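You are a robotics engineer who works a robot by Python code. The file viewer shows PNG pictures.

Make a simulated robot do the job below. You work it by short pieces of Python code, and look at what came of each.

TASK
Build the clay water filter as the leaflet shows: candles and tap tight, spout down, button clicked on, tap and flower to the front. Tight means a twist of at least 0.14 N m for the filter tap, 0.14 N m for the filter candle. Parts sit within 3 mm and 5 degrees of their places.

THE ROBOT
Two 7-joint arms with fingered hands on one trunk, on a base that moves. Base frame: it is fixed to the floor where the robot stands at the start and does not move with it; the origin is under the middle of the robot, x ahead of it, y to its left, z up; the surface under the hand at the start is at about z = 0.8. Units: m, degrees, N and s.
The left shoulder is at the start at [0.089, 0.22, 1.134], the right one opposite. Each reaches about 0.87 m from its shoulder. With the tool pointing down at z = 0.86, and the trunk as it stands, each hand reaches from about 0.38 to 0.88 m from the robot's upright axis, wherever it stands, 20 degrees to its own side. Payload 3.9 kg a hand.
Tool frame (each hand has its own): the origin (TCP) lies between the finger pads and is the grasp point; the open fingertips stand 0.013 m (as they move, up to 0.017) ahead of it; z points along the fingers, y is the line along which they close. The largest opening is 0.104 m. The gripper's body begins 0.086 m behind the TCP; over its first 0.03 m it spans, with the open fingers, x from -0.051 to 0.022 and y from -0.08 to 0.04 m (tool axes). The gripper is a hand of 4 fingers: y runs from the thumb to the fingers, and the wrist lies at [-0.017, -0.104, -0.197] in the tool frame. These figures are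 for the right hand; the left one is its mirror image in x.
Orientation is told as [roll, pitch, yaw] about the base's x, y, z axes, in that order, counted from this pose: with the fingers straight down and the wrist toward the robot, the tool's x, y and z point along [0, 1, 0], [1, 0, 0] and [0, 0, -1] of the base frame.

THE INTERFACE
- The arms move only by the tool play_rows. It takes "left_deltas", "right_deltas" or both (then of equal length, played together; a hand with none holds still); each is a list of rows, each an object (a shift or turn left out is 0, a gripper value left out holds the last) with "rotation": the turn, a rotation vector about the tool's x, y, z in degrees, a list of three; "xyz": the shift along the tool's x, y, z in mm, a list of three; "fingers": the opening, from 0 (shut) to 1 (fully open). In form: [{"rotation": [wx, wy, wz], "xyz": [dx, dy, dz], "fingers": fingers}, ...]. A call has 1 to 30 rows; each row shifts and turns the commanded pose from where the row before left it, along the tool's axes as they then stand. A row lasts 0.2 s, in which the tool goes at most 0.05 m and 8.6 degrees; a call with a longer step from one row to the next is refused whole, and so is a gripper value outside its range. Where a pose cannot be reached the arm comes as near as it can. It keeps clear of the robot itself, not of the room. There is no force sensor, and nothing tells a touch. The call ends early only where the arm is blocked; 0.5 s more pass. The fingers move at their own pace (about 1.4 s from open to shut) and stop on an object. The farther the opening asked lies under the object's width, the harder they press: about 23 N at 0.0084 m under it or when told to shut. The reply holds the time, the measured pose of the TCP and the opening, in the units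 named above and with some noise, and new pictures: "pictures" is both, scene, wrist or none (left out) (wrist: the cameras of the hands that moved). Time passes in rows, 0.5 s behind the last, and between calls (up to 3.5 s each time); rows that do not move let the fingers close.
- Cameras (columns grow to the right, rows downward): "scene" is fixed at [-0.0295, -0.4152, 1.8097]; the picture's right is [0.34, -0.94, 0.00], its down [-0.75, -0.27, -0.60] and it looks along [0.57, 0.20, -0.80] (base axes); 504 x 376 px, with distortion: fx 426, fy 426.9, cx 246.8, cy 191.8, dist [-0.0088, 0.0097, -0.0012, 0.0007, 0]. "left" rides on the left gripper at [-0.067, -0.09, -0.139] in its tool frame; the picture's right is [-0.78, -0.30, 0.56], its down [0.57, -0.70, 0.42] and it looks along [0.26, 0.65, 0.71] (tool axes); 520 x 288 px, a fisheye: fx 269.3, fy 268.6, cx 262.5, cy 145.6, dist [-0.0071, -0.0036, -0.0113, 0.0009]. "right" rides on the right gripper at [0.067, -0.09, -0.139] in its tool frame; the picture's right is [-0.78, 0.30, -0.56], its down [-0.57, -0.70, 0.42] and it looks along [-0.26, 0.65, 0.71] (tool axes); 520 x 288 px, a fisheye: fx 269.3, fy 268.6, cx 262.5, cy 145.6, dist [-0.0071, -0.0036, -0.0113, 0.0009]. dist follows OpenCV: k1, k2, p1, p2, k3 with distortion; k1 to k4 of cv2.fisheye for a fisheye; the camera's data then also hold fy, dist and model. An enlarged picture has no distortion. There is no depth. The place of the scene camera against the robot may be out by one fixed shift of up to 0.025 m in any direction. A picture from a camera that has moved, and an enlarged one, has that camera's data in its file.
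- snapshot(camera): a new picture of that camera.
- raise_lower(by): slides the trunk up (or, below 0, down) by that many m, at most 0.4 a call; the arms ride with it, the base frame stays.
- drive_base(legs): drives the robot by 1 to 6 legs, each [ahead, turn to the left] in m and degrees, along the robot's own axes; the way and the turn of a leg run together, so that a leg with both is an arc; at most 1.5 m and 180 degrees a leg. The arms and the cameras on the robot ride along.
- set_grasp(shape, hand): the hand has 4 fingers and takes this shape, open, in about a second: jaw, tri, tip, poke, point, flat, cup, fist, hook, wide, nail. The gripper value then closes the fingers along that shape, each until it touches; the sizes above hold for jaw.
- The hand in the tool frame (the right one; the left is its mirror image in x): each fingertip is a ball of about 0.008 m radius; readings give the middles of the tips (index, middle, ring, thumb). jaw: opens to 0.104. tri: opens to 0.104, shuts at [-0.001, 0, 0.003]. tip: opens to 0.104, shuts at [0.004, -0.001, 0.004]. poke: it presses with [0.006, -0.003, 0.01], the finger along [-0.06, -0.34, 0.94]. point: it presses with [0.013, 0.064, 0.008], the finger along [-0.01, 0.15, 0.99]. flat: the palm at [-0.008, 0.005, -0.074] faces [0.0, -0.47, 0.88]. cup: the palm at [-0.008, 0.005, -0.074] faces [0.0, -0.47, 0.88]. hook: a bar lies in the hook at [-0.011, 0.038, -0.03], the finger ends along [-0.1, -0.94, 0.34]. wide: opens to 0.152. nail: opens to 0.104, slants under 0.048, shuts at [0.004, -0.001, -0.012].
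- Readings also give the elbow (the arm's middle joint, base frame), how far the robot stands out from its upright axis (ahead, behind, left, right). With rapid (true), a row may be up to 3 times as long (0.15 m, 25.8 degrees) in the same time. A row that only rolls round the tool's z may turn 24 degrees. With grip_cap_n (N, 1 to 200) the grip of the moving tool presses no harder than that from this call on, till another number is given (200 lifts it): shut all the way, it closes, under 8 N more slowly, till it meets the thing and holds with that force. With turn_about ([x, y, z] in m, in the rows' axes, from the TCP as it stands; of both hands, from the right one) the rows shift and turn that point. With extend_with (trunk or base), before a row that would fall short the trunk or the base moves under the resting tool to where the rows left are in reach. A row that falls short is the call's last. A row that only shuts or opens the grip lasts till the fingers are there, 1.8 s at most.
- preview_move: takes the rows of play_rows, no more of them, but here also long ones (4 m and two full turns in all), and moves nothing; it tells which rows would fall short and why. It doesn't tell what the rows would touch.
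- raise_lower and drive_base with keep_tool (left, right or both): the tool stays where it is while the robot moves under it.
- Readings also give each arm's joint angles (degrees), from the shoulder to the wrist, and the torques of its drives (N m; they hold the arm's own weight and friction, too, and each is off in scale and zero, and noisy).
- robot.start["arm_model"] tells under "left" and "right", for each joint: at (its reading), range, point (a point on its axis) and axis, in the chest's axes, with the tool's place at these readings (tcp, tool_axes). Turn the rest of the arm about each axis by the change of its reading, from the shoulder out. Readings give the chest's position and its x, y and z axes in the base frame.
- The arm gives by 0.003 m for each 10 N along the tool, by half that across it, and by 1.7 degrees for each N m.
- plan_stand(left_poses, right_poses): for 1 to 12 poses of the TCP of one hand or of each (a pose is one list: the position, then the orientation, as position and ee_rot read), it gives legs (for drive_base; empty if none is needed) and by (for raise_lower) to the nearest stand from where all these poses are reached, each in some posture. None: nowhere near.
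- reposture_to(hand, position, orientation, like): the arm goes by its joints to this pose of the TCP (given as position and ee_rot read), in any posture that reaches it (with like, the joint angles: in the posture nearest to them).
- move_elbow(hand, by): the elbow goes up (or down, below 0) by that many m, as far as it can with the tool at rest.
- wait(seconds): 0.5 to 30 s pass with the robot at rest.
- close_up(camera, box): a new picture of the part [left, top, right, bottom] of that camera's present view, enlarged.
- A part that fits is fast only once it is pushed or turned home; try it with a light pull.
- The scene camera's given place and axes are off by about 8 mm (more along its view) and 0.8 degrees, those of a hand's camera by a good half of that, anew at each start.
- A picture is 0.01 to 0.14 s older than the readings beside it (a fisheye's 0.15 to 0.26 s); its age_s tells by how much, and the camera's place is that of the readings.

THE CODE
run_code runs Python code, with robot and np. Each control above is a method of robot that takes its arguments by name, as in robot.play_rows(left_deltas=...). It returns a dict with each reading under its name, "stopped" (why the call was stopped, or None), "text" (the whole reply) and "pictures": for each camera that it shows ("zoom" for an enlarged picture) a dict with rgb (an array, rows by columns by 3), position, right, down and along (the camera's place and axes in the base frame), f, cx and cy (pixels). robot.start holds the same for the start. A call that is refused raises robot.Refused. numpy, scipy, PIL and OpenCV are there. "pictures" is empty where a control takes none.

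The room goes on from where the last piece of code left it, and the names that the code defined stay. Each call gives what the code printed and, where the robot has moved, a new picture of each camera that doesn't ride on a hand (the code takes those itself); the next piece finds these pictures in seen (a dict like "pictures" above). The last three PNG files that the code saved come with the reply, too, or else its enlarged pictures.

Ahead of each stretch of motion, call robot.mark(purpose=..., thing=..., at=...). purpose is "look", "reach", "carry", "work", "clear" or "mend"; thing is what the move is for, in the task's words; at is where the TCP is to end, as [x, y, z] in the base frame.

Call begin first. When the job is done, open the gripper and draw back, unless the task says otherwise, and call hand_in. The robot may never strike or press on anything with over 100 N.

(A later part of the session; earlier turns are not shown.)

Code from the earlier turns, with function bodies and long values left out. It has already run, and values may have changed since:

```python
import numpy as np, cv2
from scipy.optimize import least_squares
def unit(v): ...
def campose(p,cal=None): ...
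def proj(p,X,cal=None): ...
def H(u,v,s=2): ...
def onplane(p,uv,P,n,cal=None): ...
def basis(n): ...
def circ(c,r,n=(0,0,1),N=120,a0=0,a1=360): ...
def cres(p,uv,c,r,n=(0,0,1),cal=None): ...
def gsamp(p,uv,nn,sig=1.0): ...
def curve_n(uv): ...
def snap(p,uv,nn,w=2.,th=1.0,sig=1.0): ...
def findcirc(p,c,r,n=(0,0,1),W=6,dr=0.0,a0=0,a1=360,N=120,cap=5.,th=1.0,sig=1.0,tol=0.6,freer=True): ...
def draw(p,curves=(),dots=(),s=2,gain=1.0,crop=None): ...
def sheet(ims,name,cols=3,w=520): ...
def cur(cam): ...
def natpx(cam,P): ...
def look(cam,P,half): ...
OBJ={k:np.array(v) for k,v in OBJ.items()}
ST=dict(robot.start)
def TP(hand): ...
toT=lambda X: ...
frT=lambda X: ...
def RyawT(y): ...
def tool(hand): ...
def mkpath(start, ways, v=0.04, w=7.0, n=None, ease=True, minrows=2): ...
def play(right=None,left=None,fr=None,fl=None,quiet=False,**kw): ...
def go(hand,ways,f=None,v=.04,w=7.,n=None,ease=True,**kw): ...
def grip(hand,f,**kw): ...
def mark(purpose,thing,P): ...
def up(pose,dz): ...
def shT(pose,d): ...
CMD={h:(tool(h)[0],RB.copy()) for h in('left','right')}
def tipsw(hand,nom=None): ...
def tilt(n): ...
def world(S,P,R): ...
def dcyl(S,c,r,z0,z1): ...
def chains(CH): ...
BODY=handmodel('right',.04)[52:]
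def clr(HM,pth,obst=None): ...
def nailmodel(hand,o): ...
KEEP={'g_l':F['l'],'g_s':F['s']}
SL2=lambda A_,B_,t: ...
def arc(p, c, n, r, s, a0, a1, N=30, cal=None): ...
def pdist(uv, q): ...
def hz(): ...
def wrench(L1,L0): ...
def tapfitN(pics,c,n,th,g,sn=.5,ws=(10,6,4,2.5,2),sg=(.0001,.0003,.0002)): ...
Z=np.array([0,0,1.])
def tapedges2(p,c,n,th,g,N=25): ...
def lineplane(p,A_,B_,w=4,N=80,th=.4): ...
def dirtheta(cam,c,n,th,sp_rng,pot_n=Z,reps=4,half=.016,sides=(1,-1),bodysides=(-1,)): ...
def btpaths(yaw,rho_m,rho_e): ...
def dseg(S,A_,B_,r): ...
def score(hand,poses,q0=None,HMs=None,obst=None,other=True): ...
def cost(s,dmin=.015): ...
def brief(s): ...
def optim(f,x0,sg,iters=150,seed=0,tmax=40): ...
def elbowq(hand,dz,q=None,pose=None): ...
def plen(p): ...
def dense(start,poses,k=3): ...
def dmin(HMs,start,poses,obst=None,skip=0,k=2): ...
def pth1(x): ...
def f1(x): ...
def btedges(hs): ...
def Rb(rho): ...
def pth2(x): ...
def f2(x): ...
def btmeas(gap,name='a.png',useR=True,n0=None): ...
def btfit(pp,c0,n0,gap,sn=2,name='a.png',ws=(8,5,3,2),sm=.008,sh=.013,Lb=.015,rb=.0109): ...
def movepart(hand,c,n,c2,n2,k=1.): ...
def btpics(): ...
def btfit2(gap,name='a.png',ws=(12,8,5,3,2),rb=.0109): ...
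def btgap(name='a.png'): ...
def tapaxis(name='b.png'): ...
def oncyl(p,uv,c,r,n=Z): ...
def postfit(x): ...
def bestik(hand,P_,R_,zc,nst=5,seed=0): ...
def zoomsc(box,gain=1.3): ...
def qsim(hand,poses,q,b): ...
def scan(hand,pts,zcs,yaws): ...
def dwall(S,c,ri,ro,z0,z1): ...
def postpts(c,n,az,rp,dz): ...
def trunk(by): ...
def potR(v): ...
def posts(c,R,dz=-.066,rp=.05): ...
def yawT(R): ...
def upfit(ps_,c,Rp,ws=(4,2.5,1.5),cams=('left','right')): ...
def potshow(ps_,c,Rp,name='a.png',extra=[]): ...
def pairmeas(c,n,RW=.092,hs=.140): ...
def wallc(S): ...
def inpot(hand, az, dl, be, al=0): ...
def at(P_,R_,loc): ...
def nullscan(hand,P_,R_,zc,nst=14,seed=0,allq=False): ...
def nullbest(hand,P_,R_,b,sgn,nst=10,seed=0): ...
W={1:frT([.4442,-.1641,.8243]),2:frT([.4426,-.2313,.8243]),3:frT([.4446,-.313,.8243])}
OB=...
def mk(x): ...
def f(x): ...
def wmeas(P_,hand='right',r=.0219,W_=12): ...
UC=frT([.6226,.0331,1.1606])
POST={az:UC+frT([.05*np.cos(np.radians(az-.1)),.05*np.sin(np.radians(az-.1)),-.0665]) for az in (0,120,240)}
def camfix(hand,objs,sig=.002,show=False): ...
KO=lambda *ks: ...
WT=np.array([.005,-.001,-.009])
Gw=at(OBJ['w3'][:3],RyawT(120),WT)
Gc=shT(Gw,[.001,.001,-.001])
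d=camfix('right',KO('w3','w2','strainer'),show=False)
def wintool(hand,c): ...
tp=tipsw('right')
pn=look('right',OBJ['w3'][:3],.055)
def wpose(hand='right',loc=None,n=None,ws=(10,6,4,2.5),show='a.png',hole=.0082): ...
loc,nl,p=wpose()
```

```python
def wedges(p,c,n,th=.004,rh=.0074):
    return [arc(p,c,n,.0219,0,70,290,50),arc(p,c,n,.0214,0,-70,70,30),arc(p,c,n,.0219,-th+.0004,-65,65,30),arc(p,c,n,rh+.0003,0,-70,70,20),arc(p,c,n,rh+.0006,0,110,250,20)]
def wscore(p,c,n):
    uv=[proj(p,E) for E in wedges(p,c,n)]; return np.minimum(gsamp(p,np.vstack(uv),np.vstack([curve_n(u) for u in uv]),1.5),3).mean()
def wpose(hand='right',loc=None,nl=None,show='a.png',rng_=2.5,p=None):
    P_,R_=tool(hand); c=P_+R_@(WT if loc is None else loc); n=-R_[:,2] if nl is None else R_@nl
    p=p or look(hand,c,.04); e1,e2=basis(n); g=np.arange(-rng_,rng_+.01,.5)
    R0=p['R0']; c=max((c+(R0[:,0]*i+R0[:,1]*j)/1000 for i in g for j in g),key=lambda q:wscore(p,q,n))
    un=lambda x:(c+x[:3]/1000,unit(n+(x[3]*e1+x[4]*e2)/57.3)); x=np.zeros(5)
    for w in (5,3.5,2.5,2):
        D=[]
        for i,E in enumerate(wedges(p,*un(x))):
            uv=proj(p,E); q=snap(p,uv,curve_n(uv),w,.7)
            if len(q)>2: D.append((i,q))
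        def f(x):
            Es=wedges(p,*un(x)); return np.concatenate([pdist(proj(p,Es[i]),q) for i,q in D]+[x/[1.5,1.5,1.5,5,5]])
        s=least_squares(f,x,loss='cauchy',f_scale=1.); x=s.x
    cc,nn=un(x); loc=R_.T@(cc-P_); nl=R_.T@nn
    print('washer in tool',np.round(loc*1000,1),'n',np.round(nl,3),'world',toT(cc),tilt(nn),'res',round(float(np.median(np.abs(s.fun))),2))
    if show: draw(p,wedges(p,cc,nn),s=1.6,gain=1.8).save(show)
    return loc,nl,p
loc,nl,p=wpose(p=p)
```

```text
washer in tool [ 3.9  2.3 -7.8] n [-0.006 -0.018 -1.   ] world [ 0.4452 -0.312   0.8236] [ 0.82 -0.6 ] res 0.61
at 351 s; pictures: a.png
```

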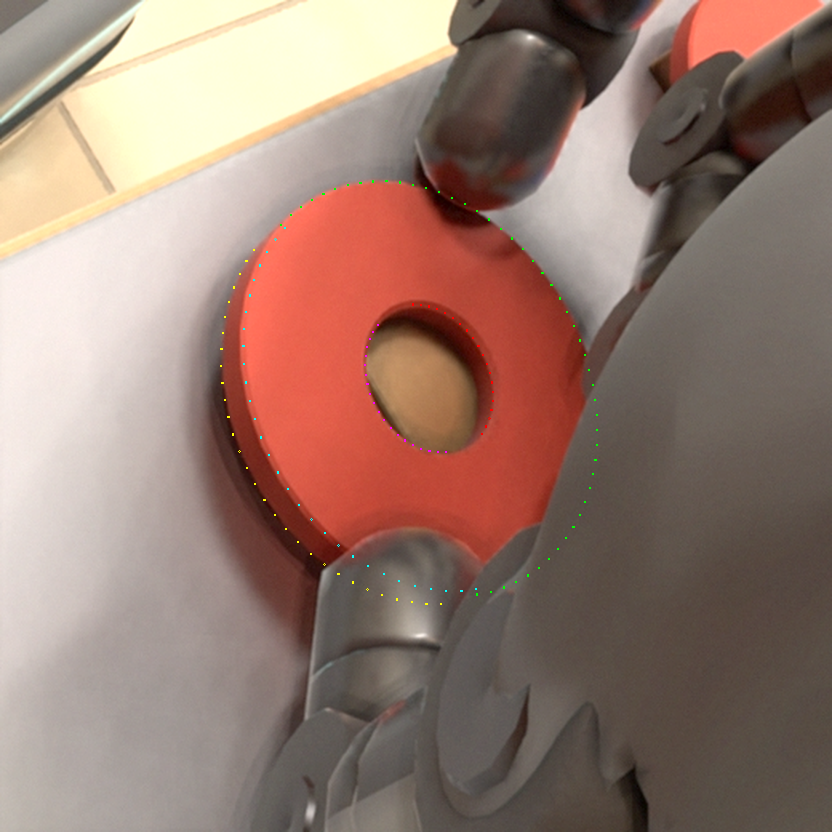

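```python
P_,R_=tool('right'); p=look('right',P_+R_@np.array([0,0,-.02]),.085)
def drawmodel(p,HM,P_,R_,s=1.8,gain=2,sel=None):
    o_,_=campose(p); Sx=world(HM,P_,R_); Sx=Sx if sel is None else Sx[sel]
    return draw(p,[np.vstack([circ(x[:3],x[3],unit(x[:3]-o_),30) for x in Sx]),Sx[:,:3]],s=s,gain=gain)
HN=nailmodel('right',.0396); print(len(HN)); print(np.round(HN[:12],4))
sel=[i for i in range(len(HN)) if i<52 and i%4==3]
im=drawmodel(p,HN,P_,R_,sel=sel); im.save('a.png'); pk=p
```

```text
84
[[ 0.012   0.029  -0.08    0.011 ]
 [ 0.012   0.036  -0.0673  0.011 ]
 [ 0.012   0.0429 -0.0547  0.011 ]
 [ 0.012   0.0499 -0.042   0.011 ]
 [ 0.012   0.0499 -0.042   0.011 ]
 [ 0.0117  0.0472 -0.035   0.0107]
 [ 0.0113  0.0445 -0.028   0.0103]
 [ 0.011   0.0418 -0.021   0.01  ]
 [ 0.011   0.0418 -0.021   0.01  ]
 [ 0.0103  0.0371 -0.018   0.0093]
 [ 0.0097  0.0325 -0.015   0.0087]
 [ 0.009   0.0278 -0.012   0.008 ]]
at 351 s; pictures: a.png
```

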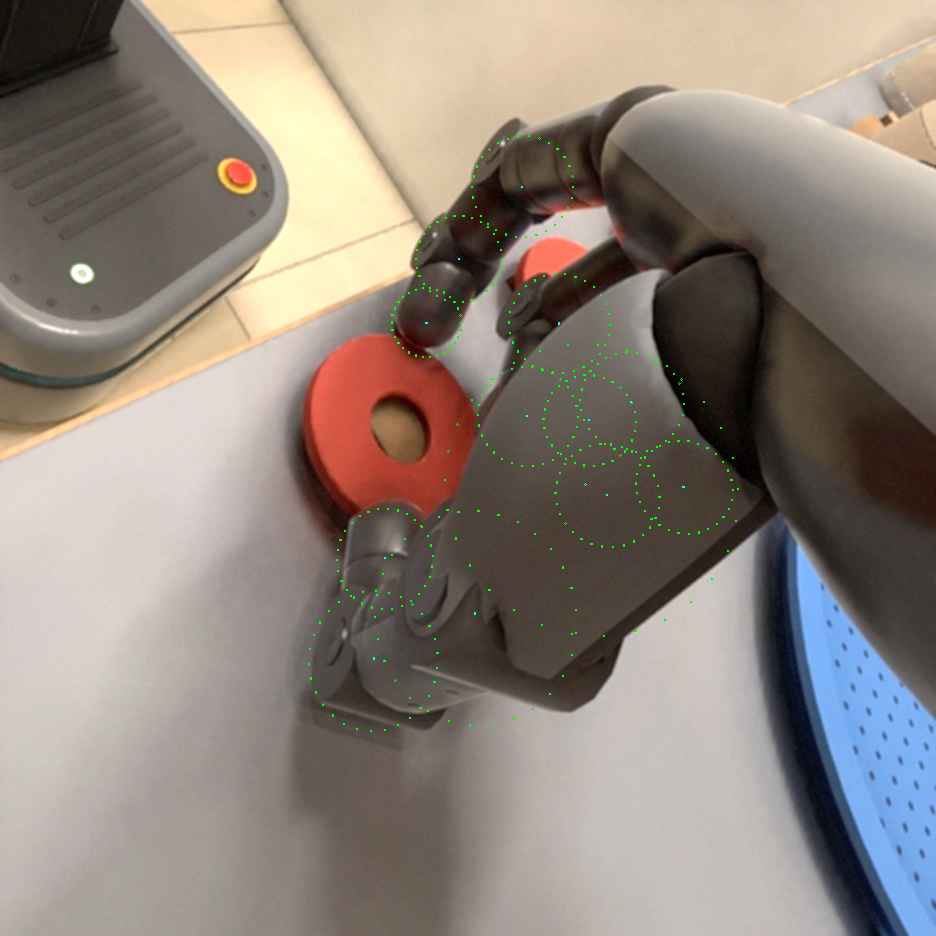

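```python
for nm,(u,v),x in [('iPIP',(498,150),.0205),('iDIP',(428,248),.019),('tIP',(337,645),.0095),('tMCP',(422,592),.0135)]:
    X=onplane(pk,H(u,v,1.8),P_+R_[:,0]*x,R_[:,0]); print(nm,np.round(R_.T@(X-P_)*1000,1))
print(len(BODY))
```

```text
iPIP [ 20.5  55.3 -41.7]
iDIP [ 19.   38.7 -20.7]
tIP [  9.5 -50.7 -26.2]
tMCP [ 13.5 -49.  -53.4]
32
at 351 s; pictures: none, as the robot has not moved
```

```python
def nailmodel(hand,o):
    h=o/2+.0075; k=(h-.0273)/.01
    S=np.vstack([chains([([(.012,.029,-.08),(.012,.054+.003*k,-.042+.001*k),(.011,h+.0125,-.021+.001*k),(.0095,h+.0005,-.012+.002*k)],[.011,.0105,.0095,.008]),
     ([(-.012,.033,-.083),(-.012,.032,-.033),(-.011,0.006,-.031),(-.011,-.003,-.05)],[.011,.011,.01,.008]),
     ([(-.038,.029,-.082),(-.034,.024,-.035),(-.031,-.002,-.035),(-.03,-.007,-.055)],[.011,.011,.01,.008]),
     ([(.008,-.026,-.092),(.006,-.034,-.072),(.004,-.048,-.053),(0,-h-.022+.002*k,-.024),(0,-h+.001,-.013+.002*k)],[.016,.018,.0135,.0105,.009])]),BODY])
    return S*[-1,1,1,1] if hand=='left' else S
WL=np.array([.0046,.001,-.009])
for o in (.04,.05):
  HN=nailmodel('right',o)
  for be in (5,10,15,20):
    print(o,be,[round(wallc(world(HN,*at(POST[0]-[0,0,.008],inpot('right',0,dl,be),WL)))*1000,1) for dl in (-12,-10,-8,-6,-4,-2,0)])
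st=CMD['right']; HN=nailmodel('right',.04)
HNW=np.vstack([HN,np.c_[WL+circ([0,0,0],.019,Z,12)+[0,0,.002],[.003]*12]])
for be in (8,12,15):
    Rw=inpot('right',240,-6,be); Hv=at(POST[240]+[0,0,.058],Rw,WL); Dn=at(POST[240]-[0,0,.008],Rw,WL)
    pth=[up(st,.006),up(st,.015)]+mkpath(up(st,.015),[(st[0]+frT([.015,.02,.12]),SL2(st[1],Rw,.15)),(frT([.53,-.15,1.15]),SL2(st[1],Rw,.7)),shT(Hv,[-.02,-.045,.03]),up(Hv,.012),Hv],v=.04,w=6)
    s=score('right',pth+mkpath(Hv,[Dn],v=.02)); print(be,brief(s),clr(HNW,dense(st,pth)[6:]))
print(np.round(s['Q'][::2]).astype(int))
```

```text
0.04 5 [-4.0, -2.9, -1.7, -0.5, -0.5, -1.8, -3.0]
0.04 10 [-1.8, -0.6, 0.6, 1.9, 1.6, 0.3, -0.9]
0.04 15 [0.0, 1.2, 2.5, 3.8, 3.7, 2.4, 1.1]
0.04 20 [0.6, 1.9, 3.2, 4.4, 5.7, 4.4, 3.0]
0.05 5 [-4.7, -3.4, -2.2, -0.9, -1.6, -2.9, -4.1]
0.05 10 [-4.0, -2.7, -1.5, -0.2, 0.5, -0.8, -2.1]
0.05 15 [-3.3, -2.1, -0.8, 0.5, 1.9, 1.2, -0.1]
0.05 20 [-2.8, -1.5, -0.2, 1.2, 2.5, 3.1, 1.8]
8 {'e': 0.0, 'm': 14.921, 'q6': 58.989, 'dq': 10.179, 'tot': 340.002, 'env': 0.073, 'torso': 0.163, 'oth': 0.207, 'd': 1, 'q': [68.0, 36.0, -66.0, 56.0, 114.0, -95.0, -96.0], 'n': 24} {'pots': (3.9, 47), 'table': (23.0, 0)}
12 {'e': 0.0, 'm': 11.752, 'q6': 59.022, 'dq': 11.236, 'tot': 354.203, 'env': 0.073, 'torso': 0.156, 'oth': 0.206, 'd': 1, 'q': [70.0, 32.0, -67.0, 49.0, 114.0, -99.0, -97.0], 'n': 24} {'pots': (4.3, 47), 'table': (23.0, 0)}
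15 {'e': 0.0, 'm': 9.248, 'q6': 59.048, 'dq': 12.169, 'tot': 367.37, 'env': 0.073, 'torso': 0.15, 'oth': 0.204, 'd': 1, 'q': [72.0, 29.0, -68.0, 43.0, 114.0, -102.0, -97.0], 'n': 24} {'pots': (4.6, 47), 'table': (23.0, 0)}
[[  29   64  -73   66  129  -58 -127]
 [  28   67  -71   70  127  -59 -125]
 [  30   73  -70   80  126  -60 -119]
 [  34   81  -68   91  124  -65 -111]
 [  41   85  -65   99  124  -73 -102]
 [  49   83  -62  101  125  -82  -94]
 [  57   76  -61   97  125  -91  -87]
 [  66   62  -62   85  123  -99  -84]
 [  74   43  -65   63  120 -106  -86]
 [  75   36  -66   53  117 -105  -90]
 [  74   34  -67   51  117 -104  -92]
 [  72   31  -68   46  115 -102  -95]
 [  72   29  -68   43  114 -102  -97]]
at 351 s; pictures: none, as the robot has not moved
```

```python
Rw=inpot('right',240,-4.5,12); Hv=at(POST[240]+[0,0,.060],Rw,WL)
pth=[up(st,.005),up(st,.013)]+mkpath(up(st,.013),[(st[0]+frT([.015,.02,.12]),SL2(st[1],Rw,.15)),(frT([.53,-.15,1.16]),SL2(st[1],Rw,.7)),shT(Hv,[-.02,-.045,.032]),up(Hv,.016),Hv],v=.04,w=6)
print(clr(HNW,dense(st,pth)[6:]))
mark('carry','red washer',at(POST[240]-[0,0,.008],Rw,WL)[0])
r=play(right=pth,settle=3); print(ST['right_fingertips'])
loc,nl,p=wpose(loc=WL,show='b.png')
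pp=look('right',POST[240]+[0,0,.02],.11); draw(pp,[circ(POST[240]-[0,0,.0015],.006),circ(UC,.0917)],s=1.8,gain=2).save('a.png')
```

```text
{'pots': (6.0, 47), 'table': (21.1, 0)}
right t 354.9 T [ 0.5979 -0.0121  1.1448] err(mm,T) [-1.9 -3.6  0.4] rot(T) [-0.01 -0.18 -0.03] open 0.038 
   q [75.2, 39.5, -68.7, 58.6, 120.2, -101.5, -91.7] tau [18.49, 6.31, 6.42, -0.07, 0.04, -0.37, 0.11] elbow [ 0.43 -0.22  1.4 ] chest 1.413
[[0.0109, 0.0261, -0.0122], [-0.0109, -0.0018, -0.056], [-0.0301, -0.005, -0.0631], [0.0013, -0.0257, -0.0133]]
washer in tool [ 4.   1.  -7.2] n [-0.01  -0.005 -1.   ] world [ 0.5957 -0.0136  1.1526] [ 7.24 10.25] res 0.54
at 355 s; pictures: scene, b.png, a.png
```

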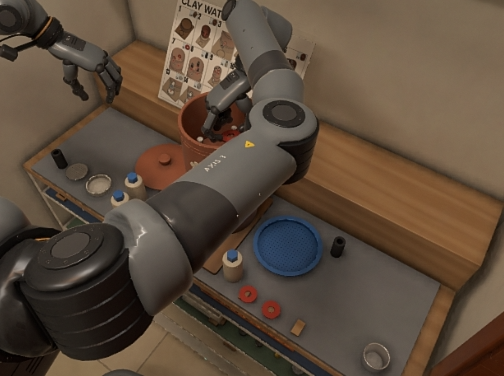

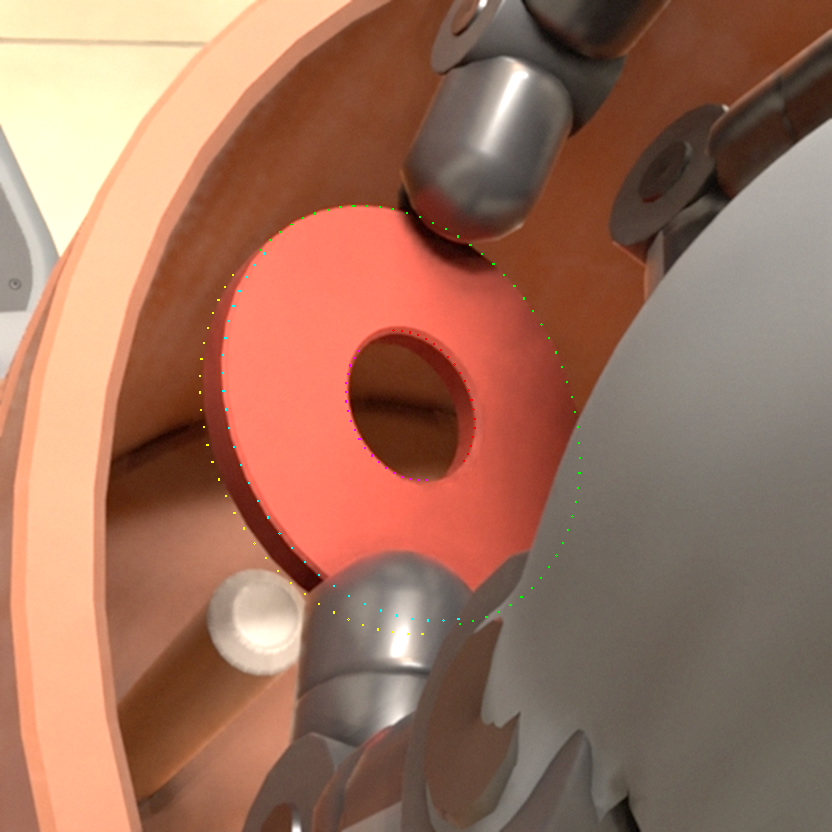

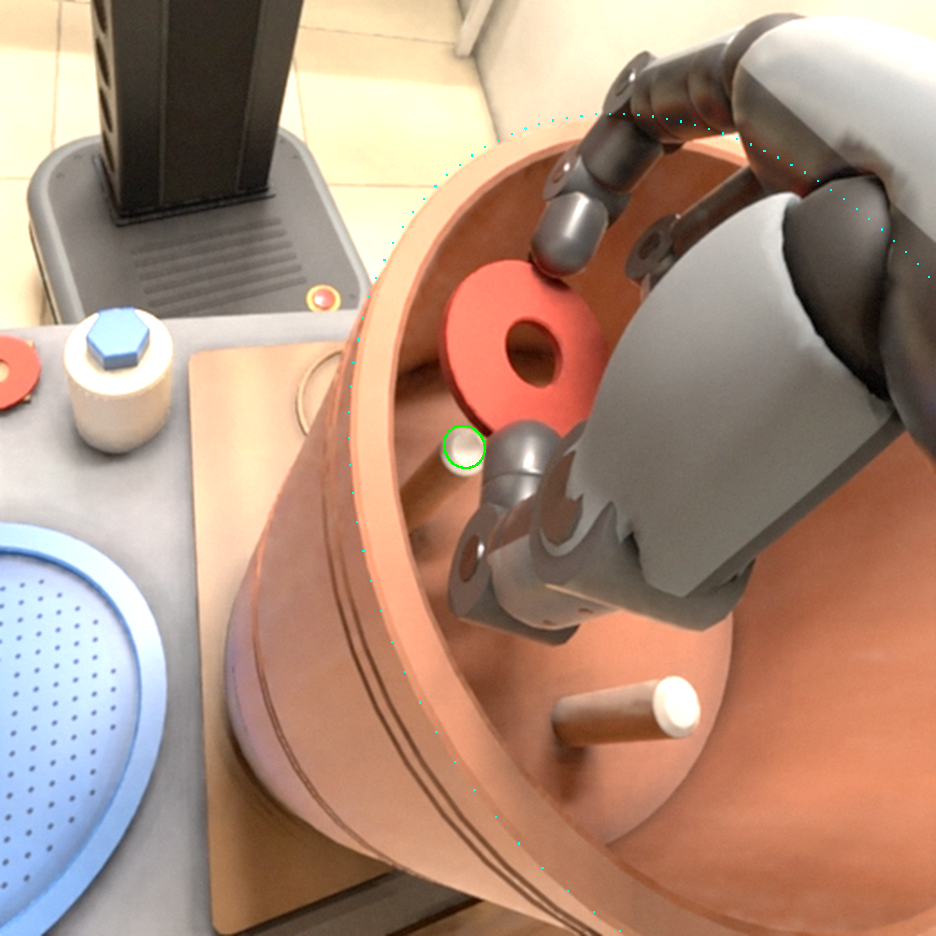

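```python
def potfix(hand,azs=(0,120,240),show=None,sig=2.,ws=(12,6,3,2),rim=True):
    pr=look(hand,UC-[0,0,.02],.12); o_,Rc=campose(pr); D0=[(pr,UC,.0917,200)] if rim else []
    for az in azs:
        c=POST[az]-[0,0,.0017]; Y=(c-o_)@Rc
        if Y[2]>.05:
            (u,v),_=natpx(hand,c)
            if 10<u<510 and 10<v<278: D0.append((look(hand,c,.02),c,.006,40))
    x=np.zeros(3)
    for w in ws:
        D=[]
        for p,c,r,N in D0:
            X=circ(c+x/1000,r,Z,N) if r>.01 else arc(p,c+x/1000,Z,r,0,80,280,N)
            X=X[(X-o_)@campose(p)[1][:,2]>.02]; k=p['f']/np.linalg.norm(c-o_)*.0003
            uv=proj(p,X); q=snap(p,uv,curve_n(uv),max(1.5,w*k),1.5,sig=1. if r>.01 else 2.)
            if len(q)>5: D.append((p,q,c,r,k))
        s=least_squares(lambda x:np.concatenate([x/sig*.3]+[cres(p,q,c+x/1000,r)/k for p,q,c,r,k in D]),x,loss='cauchy',f_scale=max(.6,w/5)); x=s.x
    print('pot seen shifted by (T mm)',np.round(toT(x),1),[(len(q),round(float(np.median(np.abs(cres(p,q,c+x/1000,r)/k)))*.3,2)) for p,q,c,r,k in D])
    if show: sheet([draw(p,[circ(c+x/1000,r,Z,60)],[q],s=1.2,gain=1.5) for p,q,c,r,k in D],show,3,600)
    return x/1000
d=potfix('right',(0,240),show='a.png')
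P_,R_=tool('right'); print('washer - post',np.round(toT(P_+R_@loc-POST[240]-d)*1000,1))
```

```text
pot seen shifted by (T mm) [ 0.3  0.3 -0.6] [(123, 0.08), (31, 0.19)]
washer - post [-2.1 -3.7 59.1]
at 355 s; pictures: a.png
```

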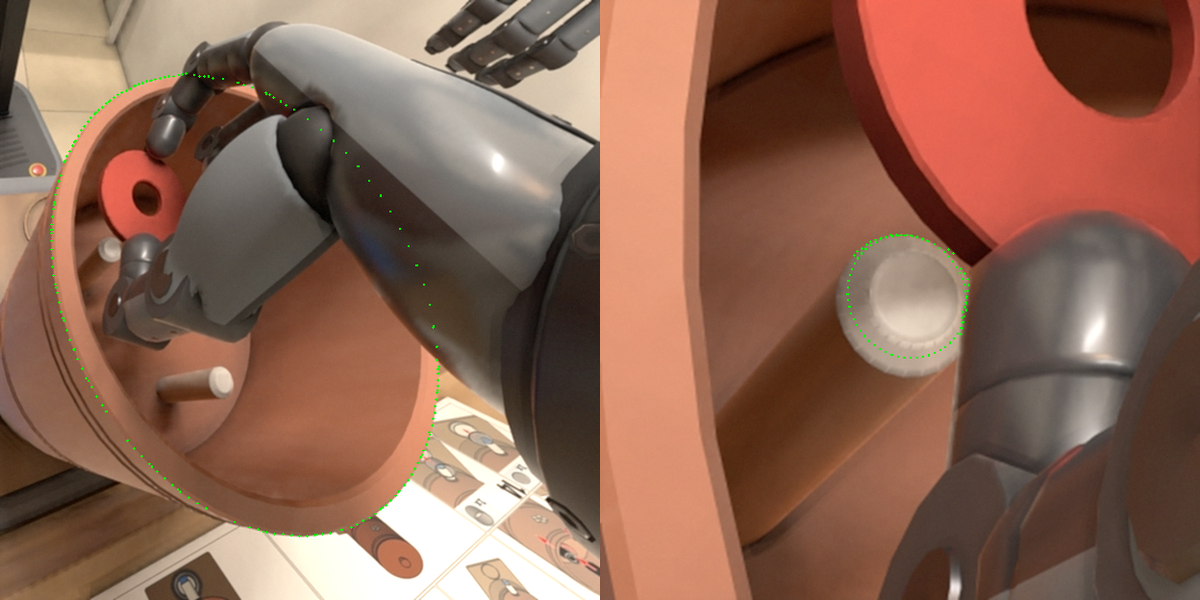

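```python
p=look('right',POST[240],.02); p0_=cur('right')
o=findcirc(p,POST[240]-[0,0,.002],.0069,W=20,sig=2.); print('outer',np.round(toT(o['c']-POST[240])*1000,1),o['r'],o['k'],o['rms'])
o2=findcirc(p,POST[240],.0047,W=12,sig=2.,th=.5); print('flat',np.round(toT(o2['c']-POST[240])*1000,1),o2['r'],o2['k'],o2['rms'])
pq=KEEP['posts_l']
for X in postpts(frT([.6211,.4718,.9666]),Z,-.34,.0498,-.068):
    q=findcirc(pq,X,.0069,W=8,sig=1.5); print(np.round(toT(q['c']-X)*1000,1),round(q['r'],5),q['k'])
for az in (0,120):
    pq=look('scene',POST[az],.02); q=findcirc(pq,POST[az],.0047,W=8,sig=1.5); print(az,np.round(toT(q['c']-POST[az])*1000,1) if q else None)
ims=[draw(p,[circ(o['c'],o['r']),circ(o2['c'],o2['r'])],s=1.4,gain=1.5),draw(look('scene',POST[240]+[0,0,.06],.07),s=1.5,gain=1.5),draw(look('left',POST[240]+[0,0,.06],.09),s=1.5,gain=1.5)]
sheet(ims,'a.png',3,650)
```

```text
outer [ 1.2 -0.2 -2. ] 0.006849765510420232 88 0.29600041363111795
flat [ 1.4 -0.1  0. ] 0.004654154416801059 68 0.3275962853909364
[-0.5 -0.   0. ] 0.00696 90
[-0.  -0.4  0. ] 0.00688 120
[0.  0.1 0. ] 0.00687 83
0 [-0.4 -0.7  0. ]
120 [-0.5 -0.8  0. ]
at 355 s; pictures: a.png
```

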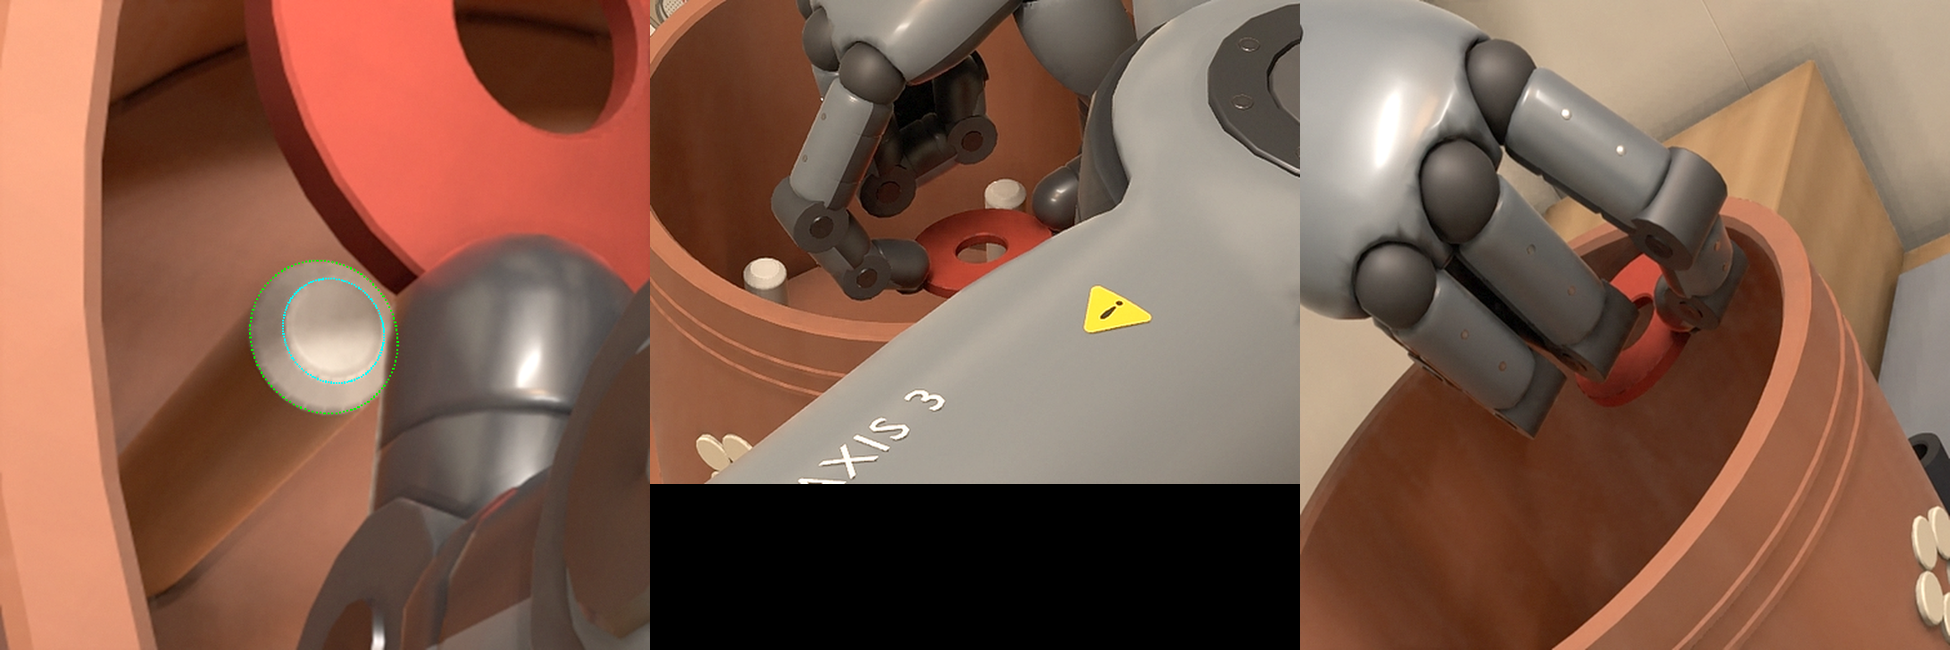

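```python
POST={az:UC+frT([.05*np.cos(np.radians(az-.1)),.05*np.sin(np.radians(az-.1)),-.068]) for az in (0,120,240)}
st=CMD['right']; a_=shT(st,[.0024,.0034,-.012]); b_=shT(st,[.0024,.0034,-.0525])
r=go('right',[a_,b_],v=.014,settle=3); print(ST['right_fingertips'])
loc,nl,p=wpose(loc=loc,nl=nl,show='b.png')
def postfix(hand,show=None,azs=(0,120,240),sig=2.,ws=(12,6,3,2)):
    pr=look(hand,UC-[0,0,.02],.12); o_,Rc=campose(pr); D0=[(pr,UC,.0917,200)]
    for az in azs:
        c=POST[az]-[0,0,.002]; Y=(c-o_)@Rc
        if Y[2]>.05:
            (u,v),_=natpx(hand,c)
            if 4<u<516 and 4<v<284: D0.append((look(hand,c,.02),c,.0069,40))
    x=np.zeros(3)
    for w in ws:
        D=[]
        for p,c,r,N in D0:
            X=circ(c+x/1000,r,Z,N); X=X[(X-o_)@campose(p)[1][:,2]>.02]; k=p['f']/np.linalg.norm(c-o_)*.0003
            if len(X)<6: continue
            uv=proj(p,X); q=snap(p,uv,curve_n(uv),max(1.5,min(w,6 if r<.01 else 99)*k),1.5 if r>.01 else .6,sig=1. if r>.01 else 2.)
            if len(q)>5: D.append((p,q,c,r,k))
        s=least_squares(lambda x:np.concatenate([x/sig*.3]+[cres(p,q,c+x/1000,r)/k for p,q,c,r,k in D]),x,loss='cauchy',f_scale=max(.6,w/5)); x=s.x
    print('pot seen shifted by (T mm)',np.round(toT(x),1),[(len(q),round(float(np.median(np.abs(cres(p,q,c+x/1000,r)/k)))*.3,2)) for p,q,c,r,k in D])
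    if show: sheet([draw(p,[circ(c+x/1000,r,Z,60)],[q],s=1.2,gain=1.5) for p,q,c,r,k in D],show,3,600)
    return x/1000
d=postfix('right',show='a.png',azs=(0,))
P_,R_=tool('right'); print('washer - post',np.round(toT(P_+R_@loc-POST[240]-d)*1000,1))
```

```text
right t 356.8 T [ 0.6019 -0.0081  1.0935] err(mm,T) [-0.3 -2.9  1.7] rot(T) [ 0.04 -0.1   0.01] open 0.038 
   q [72.1, 33.4, -69.1, 50.4, 116.1, -99.7, -96.8] tau [19.01, 5.77, 5.76, 0.33, 0.0, -0.43, 0.08] elbow [ 0.42 -0.19  1.37] chest 1.4123
[[0.0109, 0.0261, -0.0122], [-0.0109, -0.0018, -0.056], [-0.0301, -0.005, -0.0631], [0.0013, -0.0257, -0.0133]]
washer in tool [ 4.   0.7 -7.6] n [-0.015 -0.002 -1.   ] world [ 0.6    -0.0096  1.1018] [ 7.38 10.56] res 0.48
pot seen shifted by (T mm) [0.9 0.2 0.1] [(101, 0.12), (18, 0.35)]
washer - post [1.6 0.4 9. ]
at 357 s; pictures: scene, b.png, a.png
```

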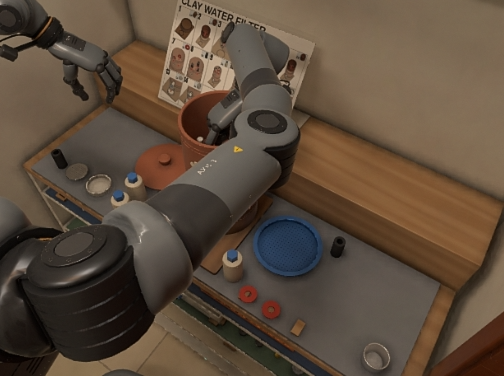

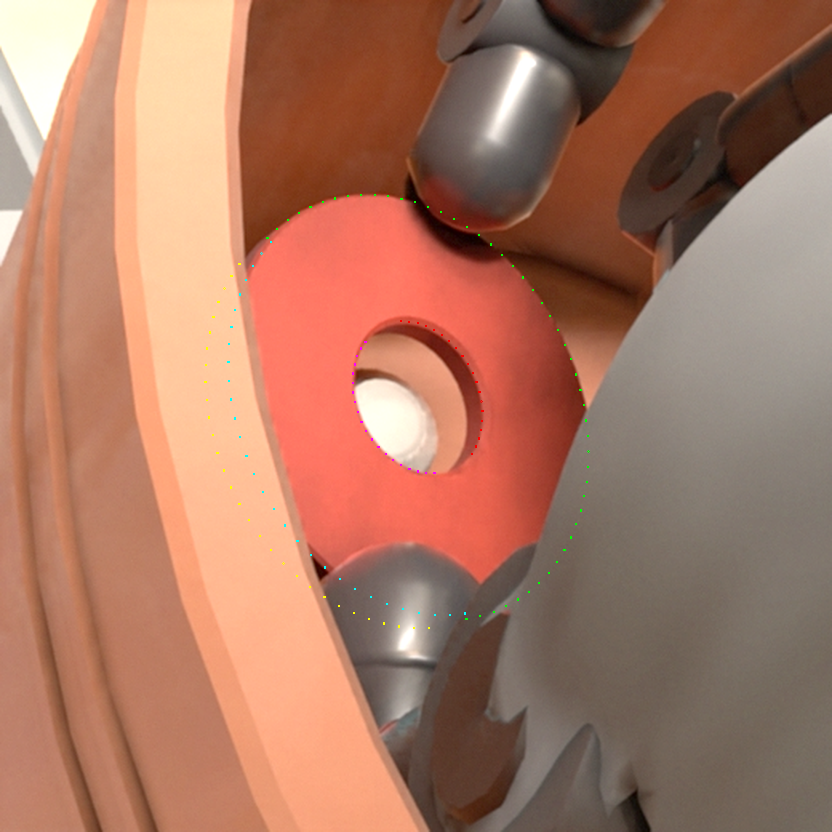

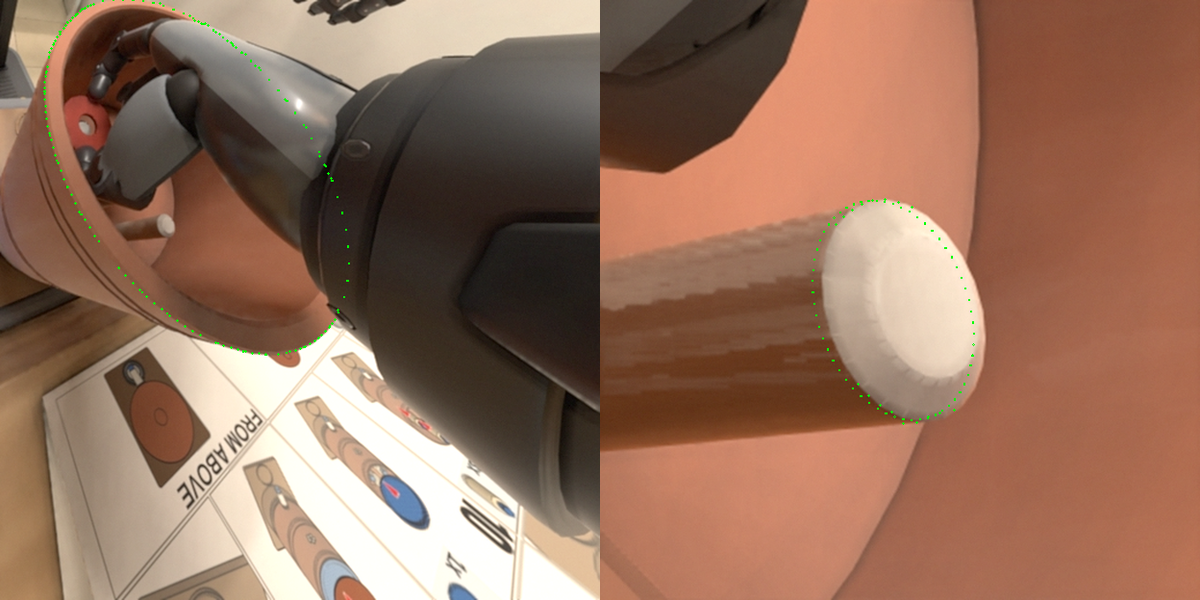

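```python
POST={az:UC+frT([.05*np.cos(np.radians(az-.1)),.05*np.sin(np.radians(az-.1)),-.0674]) for az in (0,120,240)}
st=CMD['right']; a_=shT(st,[-.001,-.0003,-.004]); b_=shT(st,[-.0011,-.0003,-.0155])
r=go('right',[a_,b_],v=.005,settle=2); print(ST['right_fingertips'])
loc,nl,p=wpose(loc=loc,nl=nl,show='b.png')
d=postfix('right',azs=(0,))
P_,R_=tool('right'); print('washer - post',np.round(toT(P_+R_@loc-POST[240]-d)*1000,1))
draw(look('right',P_,.08),s=1.6,gain=2).save('a.png')
```

```text
right t 358.5 T [ 0.6    -0.0087  1.0783] err(mm,T) [-1.1 -3.2  1.9] rot(T) [-0.05 -0.11 -0.01] open 0.0379 
   q [71.0, 32.2, -69.2, 49.0, 115.1, -98.8, -97.9] tau [19.15, 5.88, 5.14, -0.09, -0.14, -0.6, 0.03] elbow [ 0.43 -0.19  1.36] chest 1.4123
[[0.0109, 0.0261, -0.0122], [-0.0109, -0.0018, -0.056], [-0.0301, -0.005, -0.0631], [0.0013, -0.0257, -0.0133]]
washer in tool [ 2.9  2.5 -9.3] n [-0.064 -0.028 -0.998] world [ 0.5974 -0.008   1.088 ] [10.26 12.18] res 0.73
pot seen shifted by (T mm) [0.7 0.3 0.4] [(100, 0.15), (40, 0.11)]
washer - post [-0.8  1.9 -5.6]
at 359 s; pictures: scene, b.png, a.png
```

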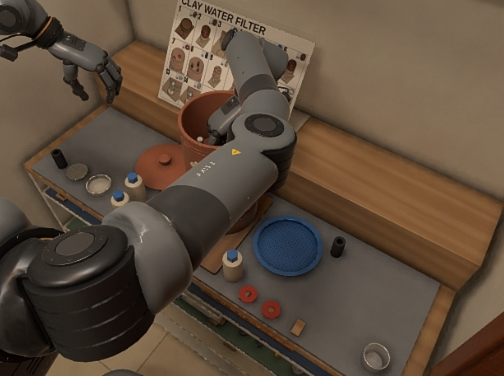

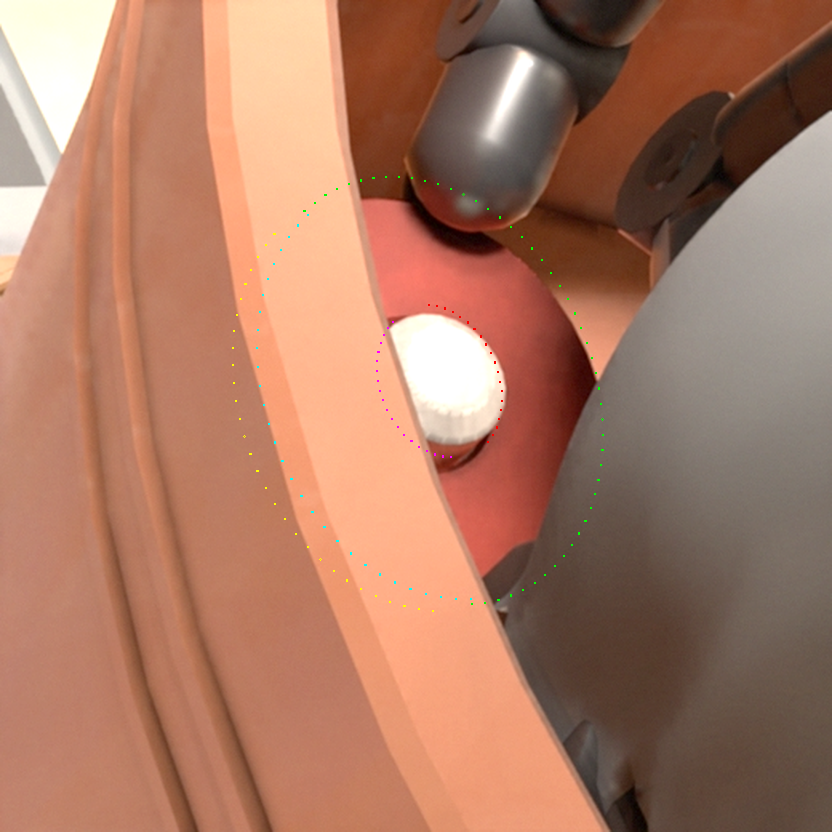

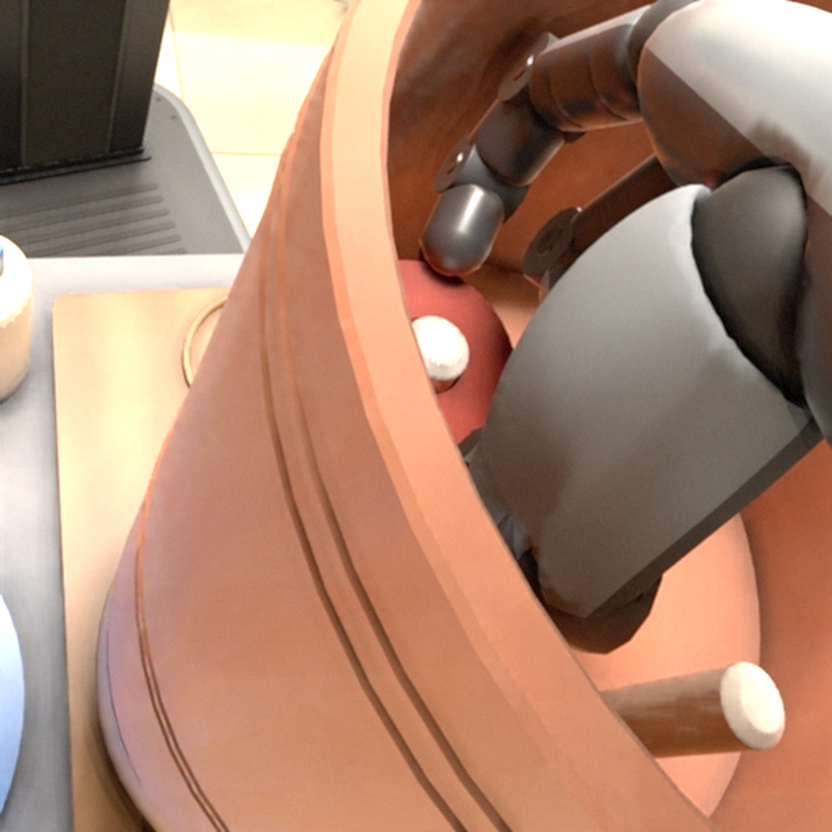

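```python
mark('clear','red washer',CMD['right'][0]+[0,0,.1])
r=grip('right',.0505/.104)
draw(look('right',POST[240]-[0,0,.02],.08),s=1.6,gain=2).save('a.png')
```

```text
right t 360.0 T [ 0.6001 -0.0088  1.0784] err(mm,T) [-1.  -3.4  2. ] rot(T) [-0.04 -0.13 -0.02] open 0.051 
   q [71.0, 32.2, -69.2, 49.0, 115.1, -98.8, -97.9] tau [18.65, 5.54, 5.33, 0.91, 0.01, -0.49, 0.05] elbow [ 0.43 -0.19  1.36] chest 1.4123
   tips [[0.0101, 0.0322, -0.0098], [-0.0114, -0.0036, -0.0456], [-0.0302, -0.007, -0.0556], [-0.0001, -0.0348, -0.0109]]
at 360 s; pictures: scene, a.png
```

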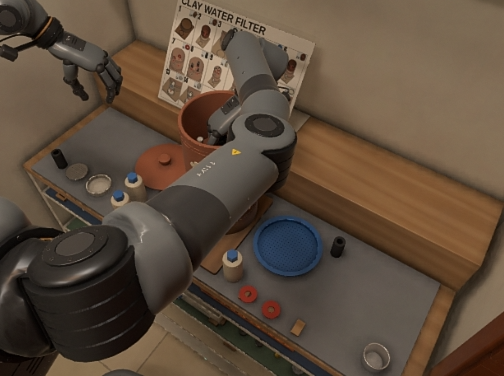

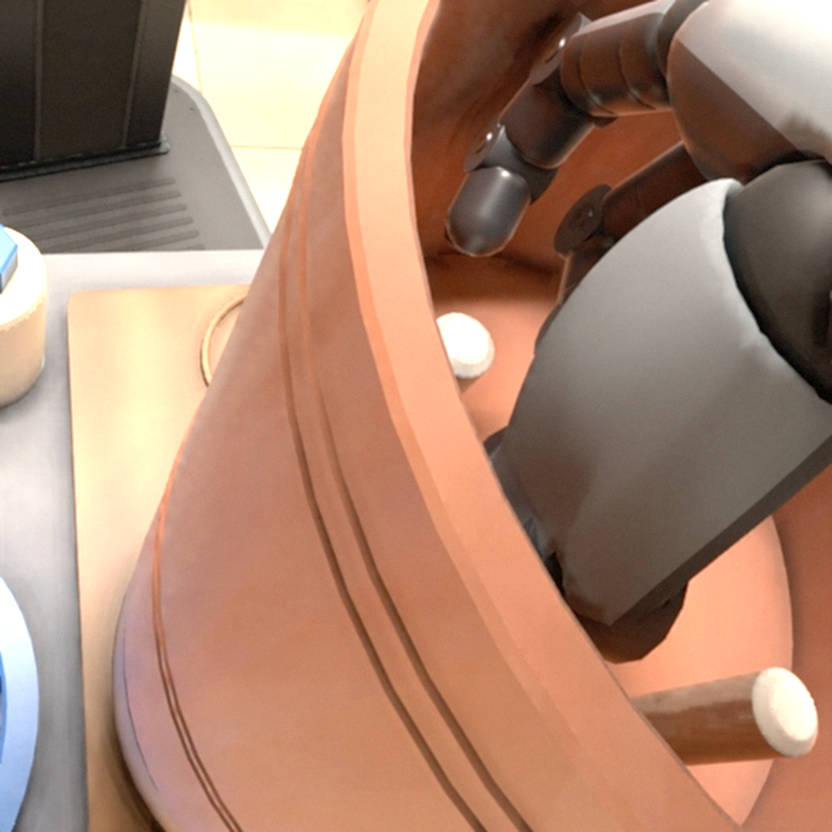

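```python
OB['w1']=lambda S:dcyl(S,W[1],.022,.8,.8263)
HN5=nailmodel('right',.054); st=CMD['right']; Rw=inpot('right',120,-4.5,14); Hv2=at(POST[120]+[0,0,.060],Rw,WL)
def outpath(st,az): return [(st[0]+unit(UC-POST[az])*[1,1,0]*.006+[0,0,.035],st[1]),(st[0]+unit(UC-POST[az])*[1,1,0]*.008+[0,0,.088],st[1])]
def legs(psi,st,az0,w,Hv2,x=np.zeros(6)):
    Rg=RyawT(psi); G_=at(w,Rg,WT); ou=outpath(st,az0)
    m=frT([.55,-.14,1.15])+frT(x[:3])*.01
    p1=mkpath(st,ou+[(m,SL2(st[1],Rg,.35)),(G_[0]+frT([.015,.01,.13]),SL2(st[1],Rg,.9)),up(G_,.025)],v=.042,w=7.5)
    s0=up(G_,.013); m2=frT([.53,-.11,1.16])+frT(x[3:])*.01
    p2=[up(G_,.005),s0]+mkpath(s0,[(G_[0]+frT([.015,.01,.12]),SL2(Rg,Hv2[1],.12)),(m2,SL2(Rg,Hv2[1],.7)),(Hv2[0]*.7+m2*.3+[0,0,.034],SL2(Rg,Hv2[1],.93)),up(Hv2,.016),Hv2],v=.042,w=7.5)
    return p1,G_,p2
for psi in (150,135,120,70,60,45,-30,-45):
    p1,G_,p2=legs(psi,st,240,OBJ['w2'][:3],Hv2); s1=score('right',p1+[G_]); s2=score('right',p2+[up(Hv2,-.03),up(Hv2,-.067)],q0=s1['q'])
    g=lambda s:{k:np.round(s[k],3).tolist() for k in('e','m','q6','dq','tot','n','oth')}
    print(psi,g(s1),np.round(s1['q']),g(s2),np.round(s2['q']),clr(HN5,[G_]))
```

```text
150 {'e': 0.0, 'm': 11.25, 'q6': 67.752, 'dq': 9.929, 'tot': 319.335, 'n': 19, 'oth': 0.198} [  33.   55.  -73.   73.  108.  -68. -128.] {'e': 0.0, 'm': 16.549, 'q6': 34.665, 'dq': 21.401, 'tot': 599.446, 'n': 24, 'oth': 0.149} [ 49.  56. -69. 108.  38. -47.  69.] {'table': (4.3, 0), 'w1': (15.0, 0)}
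135 {'e': 0.0, 'm': 11.251, 'q6': 61.25, 'dq': 10.098, 'tot': 323.846, 'n': 19, 'oth': 0.198} [  30.   58.  -70.   74.  113.  -61. -120.] {'e': 0.0, 'm': 15.361, 'q6': 33.189, 'dq': 21.309, 'tot': 580.529, 'n': 23, 'oth': 0.149} [ 48.  55. -68. 107.  38. -47.  68.] {'table': (4.3, 0), 'w1': (15.0, 0)}
120 {'e': 0.0, 'm': 11.252, 'q6': 52.985, 'dq': 10.424, 'tot': 332.926, 'n': 19, 'oth': 0.198} [  27.   61.  -68.   77.  117.  -54. -112.] {'e': 0.0, 'm': 13.955, 'q6': 31.796, 'dq': 18.794, 'tot': 557.627, 'n': 22, 'oth': 0.149} [ 47.  55. -67. 107.  38. -48.  67.] {'table': (4.3, 0), 'w1': (13.1, 0)}
70 {'e': 0.0, 'm': 11.244, 'q6': 13.874, 'dq': 11.952, 'tot': 419.347, 'n': 19, 'oth': 0.198} [ 17.  71. -68.  93. 119. -16. -74.] {'e': 0.0, 'm': 7.688, 'q6': 9.356, 'dq': 16.97, 'tot': 525.463, 'n': 20, 'oth': 0.149} [ 52.  57. -73. 108.  38. -45.  72.] {'table': (4.3, 0), 'w1': (-0.3, 0)}
60 {'e': 0.0, 'm': 10.904, 'q6': 2.682, 'dq': 12.735, 'tot': 548.727, 'n': 18, 'oth': 0.197} [ 31.  74. -94.  98.  94.   5. -35.] {'e': 0.018, 'm': 2.0, 'q6': 2.882, 'dq': 114.168, 'tot': 808.585, 'n': 20, 'oth': 0.149} [  77.   60. -104.  107.   34.  -31.   94.] {'table': (4.3, 0), 'w1': (2.7, 0)}
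45 {'e': 0.0, 'm': 10.912, 'q6': 6.952, 'dq': 36.924, 'tot': 697.626, 'n': 20, 'oth': 0.197} [ -8.  63. -50.  95.  25.  -7.  21.] {'e': 0.0, 'm': 7.415, 'q6': 9.201, 'dq': 9.637, 'tot': 454.42, 'n': 20, 'oth': 0.149} [ 37.  48. -53. 107.  36. -55.  58.] {'table': (4.3, 0), 'w1': (11.7, 0)}
-30 {'e': 0.0, 'm': 9.34, 'q6': 23.625, 'dq': 21.416, 'tot': 834.814, 'n': 29, 'oth': 0.197} [  8.  62. -76.  99. -10. -62. 132.] {'e': 0.0, 'm': 2.559, 'q6': 52.597, 'dq': 20.666, 'tot': 490.686, 'n': 21, 'oth': 0.149} [ 38.  49. -55. 107.  36. -54.  59.] {'table': (4.3, 0)}
-45 {'e': 0.041, 'm': 2.0, 'q6': 63.579, 'dq': 27.19, 'tot': 652.574, 'n': 28, 'oth': 0.197} [  62.   48. -145.  101.   15.  -64. -170.] {'e': 0.108, 'm': 2.0, 'q6': 12.136, 'dq': 92.309, 'tot': 794.551, 'n': 21, 'oth': 0.149} [  90.   55. -111.   90. -107.   21. -116.] {'table': (4.3, 0), 'w1': (23.2, 0)}
at 360 s; pictures: none, as the robot has not moved
```

```python
p1,G_,p2=legs(120,st,240,OBJ['w2'][:3],Hv2); print(clr(HN5,dense(st,p1)))
ER=frT([-.001,-.003,.0015])   # usual tracking error in this posture
p1=p1[:-3]+[(P_-ER*k,R_) for (P_,R_),k in zip(p1[-3:],(.4,.8,1))]
mark('reach','red washer',G_[0])
r=play(right=p1,fr={5:.054/.104},settle=3)
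d=camfix('right',KO('w2','w1','strainer'))
print('washer top in tool',wintool('right',OBJ['w2'][:3]+d))
pn=look('right',OBJ['w2'][:3],.055); draw(pn,[circ(OBJ['w2'][:3]+d,.0219)],s=1.5,gain=1.8).save('a.png')
```

```text
{'pots': (2.6, 0), 'table': (29.3, 53), 'w1': (27.0, 53)}
right t 364.3 T [ 0.4478 -0.2298  0.8421] err(mm,T) [ 0.4 -4.9  1.3] rot(T) [-0.45 -0.1   0.12] open 0.0542 
   q [32.6, 66.8, -75.1, 82.9, 122.0, -50.8, -111.3] tau [10.01, 11.06, 4.88, 0.77, 0.09, -0.34, 0.07] elbow [ 0.31 -0.4   1.31] chest 1.412
world seen shifted by (T mm) [ 0.6 -0.7 -0.4] +- [0.2 0.2 0.2] [(64, [0.6, -1.3]), (31, [0.9, -0.8]), (83, [-0.1, -1.1])]
washer top in tool [ 5.1  0.6 16.3]
at 364 s; pictures: scene, a.png
```

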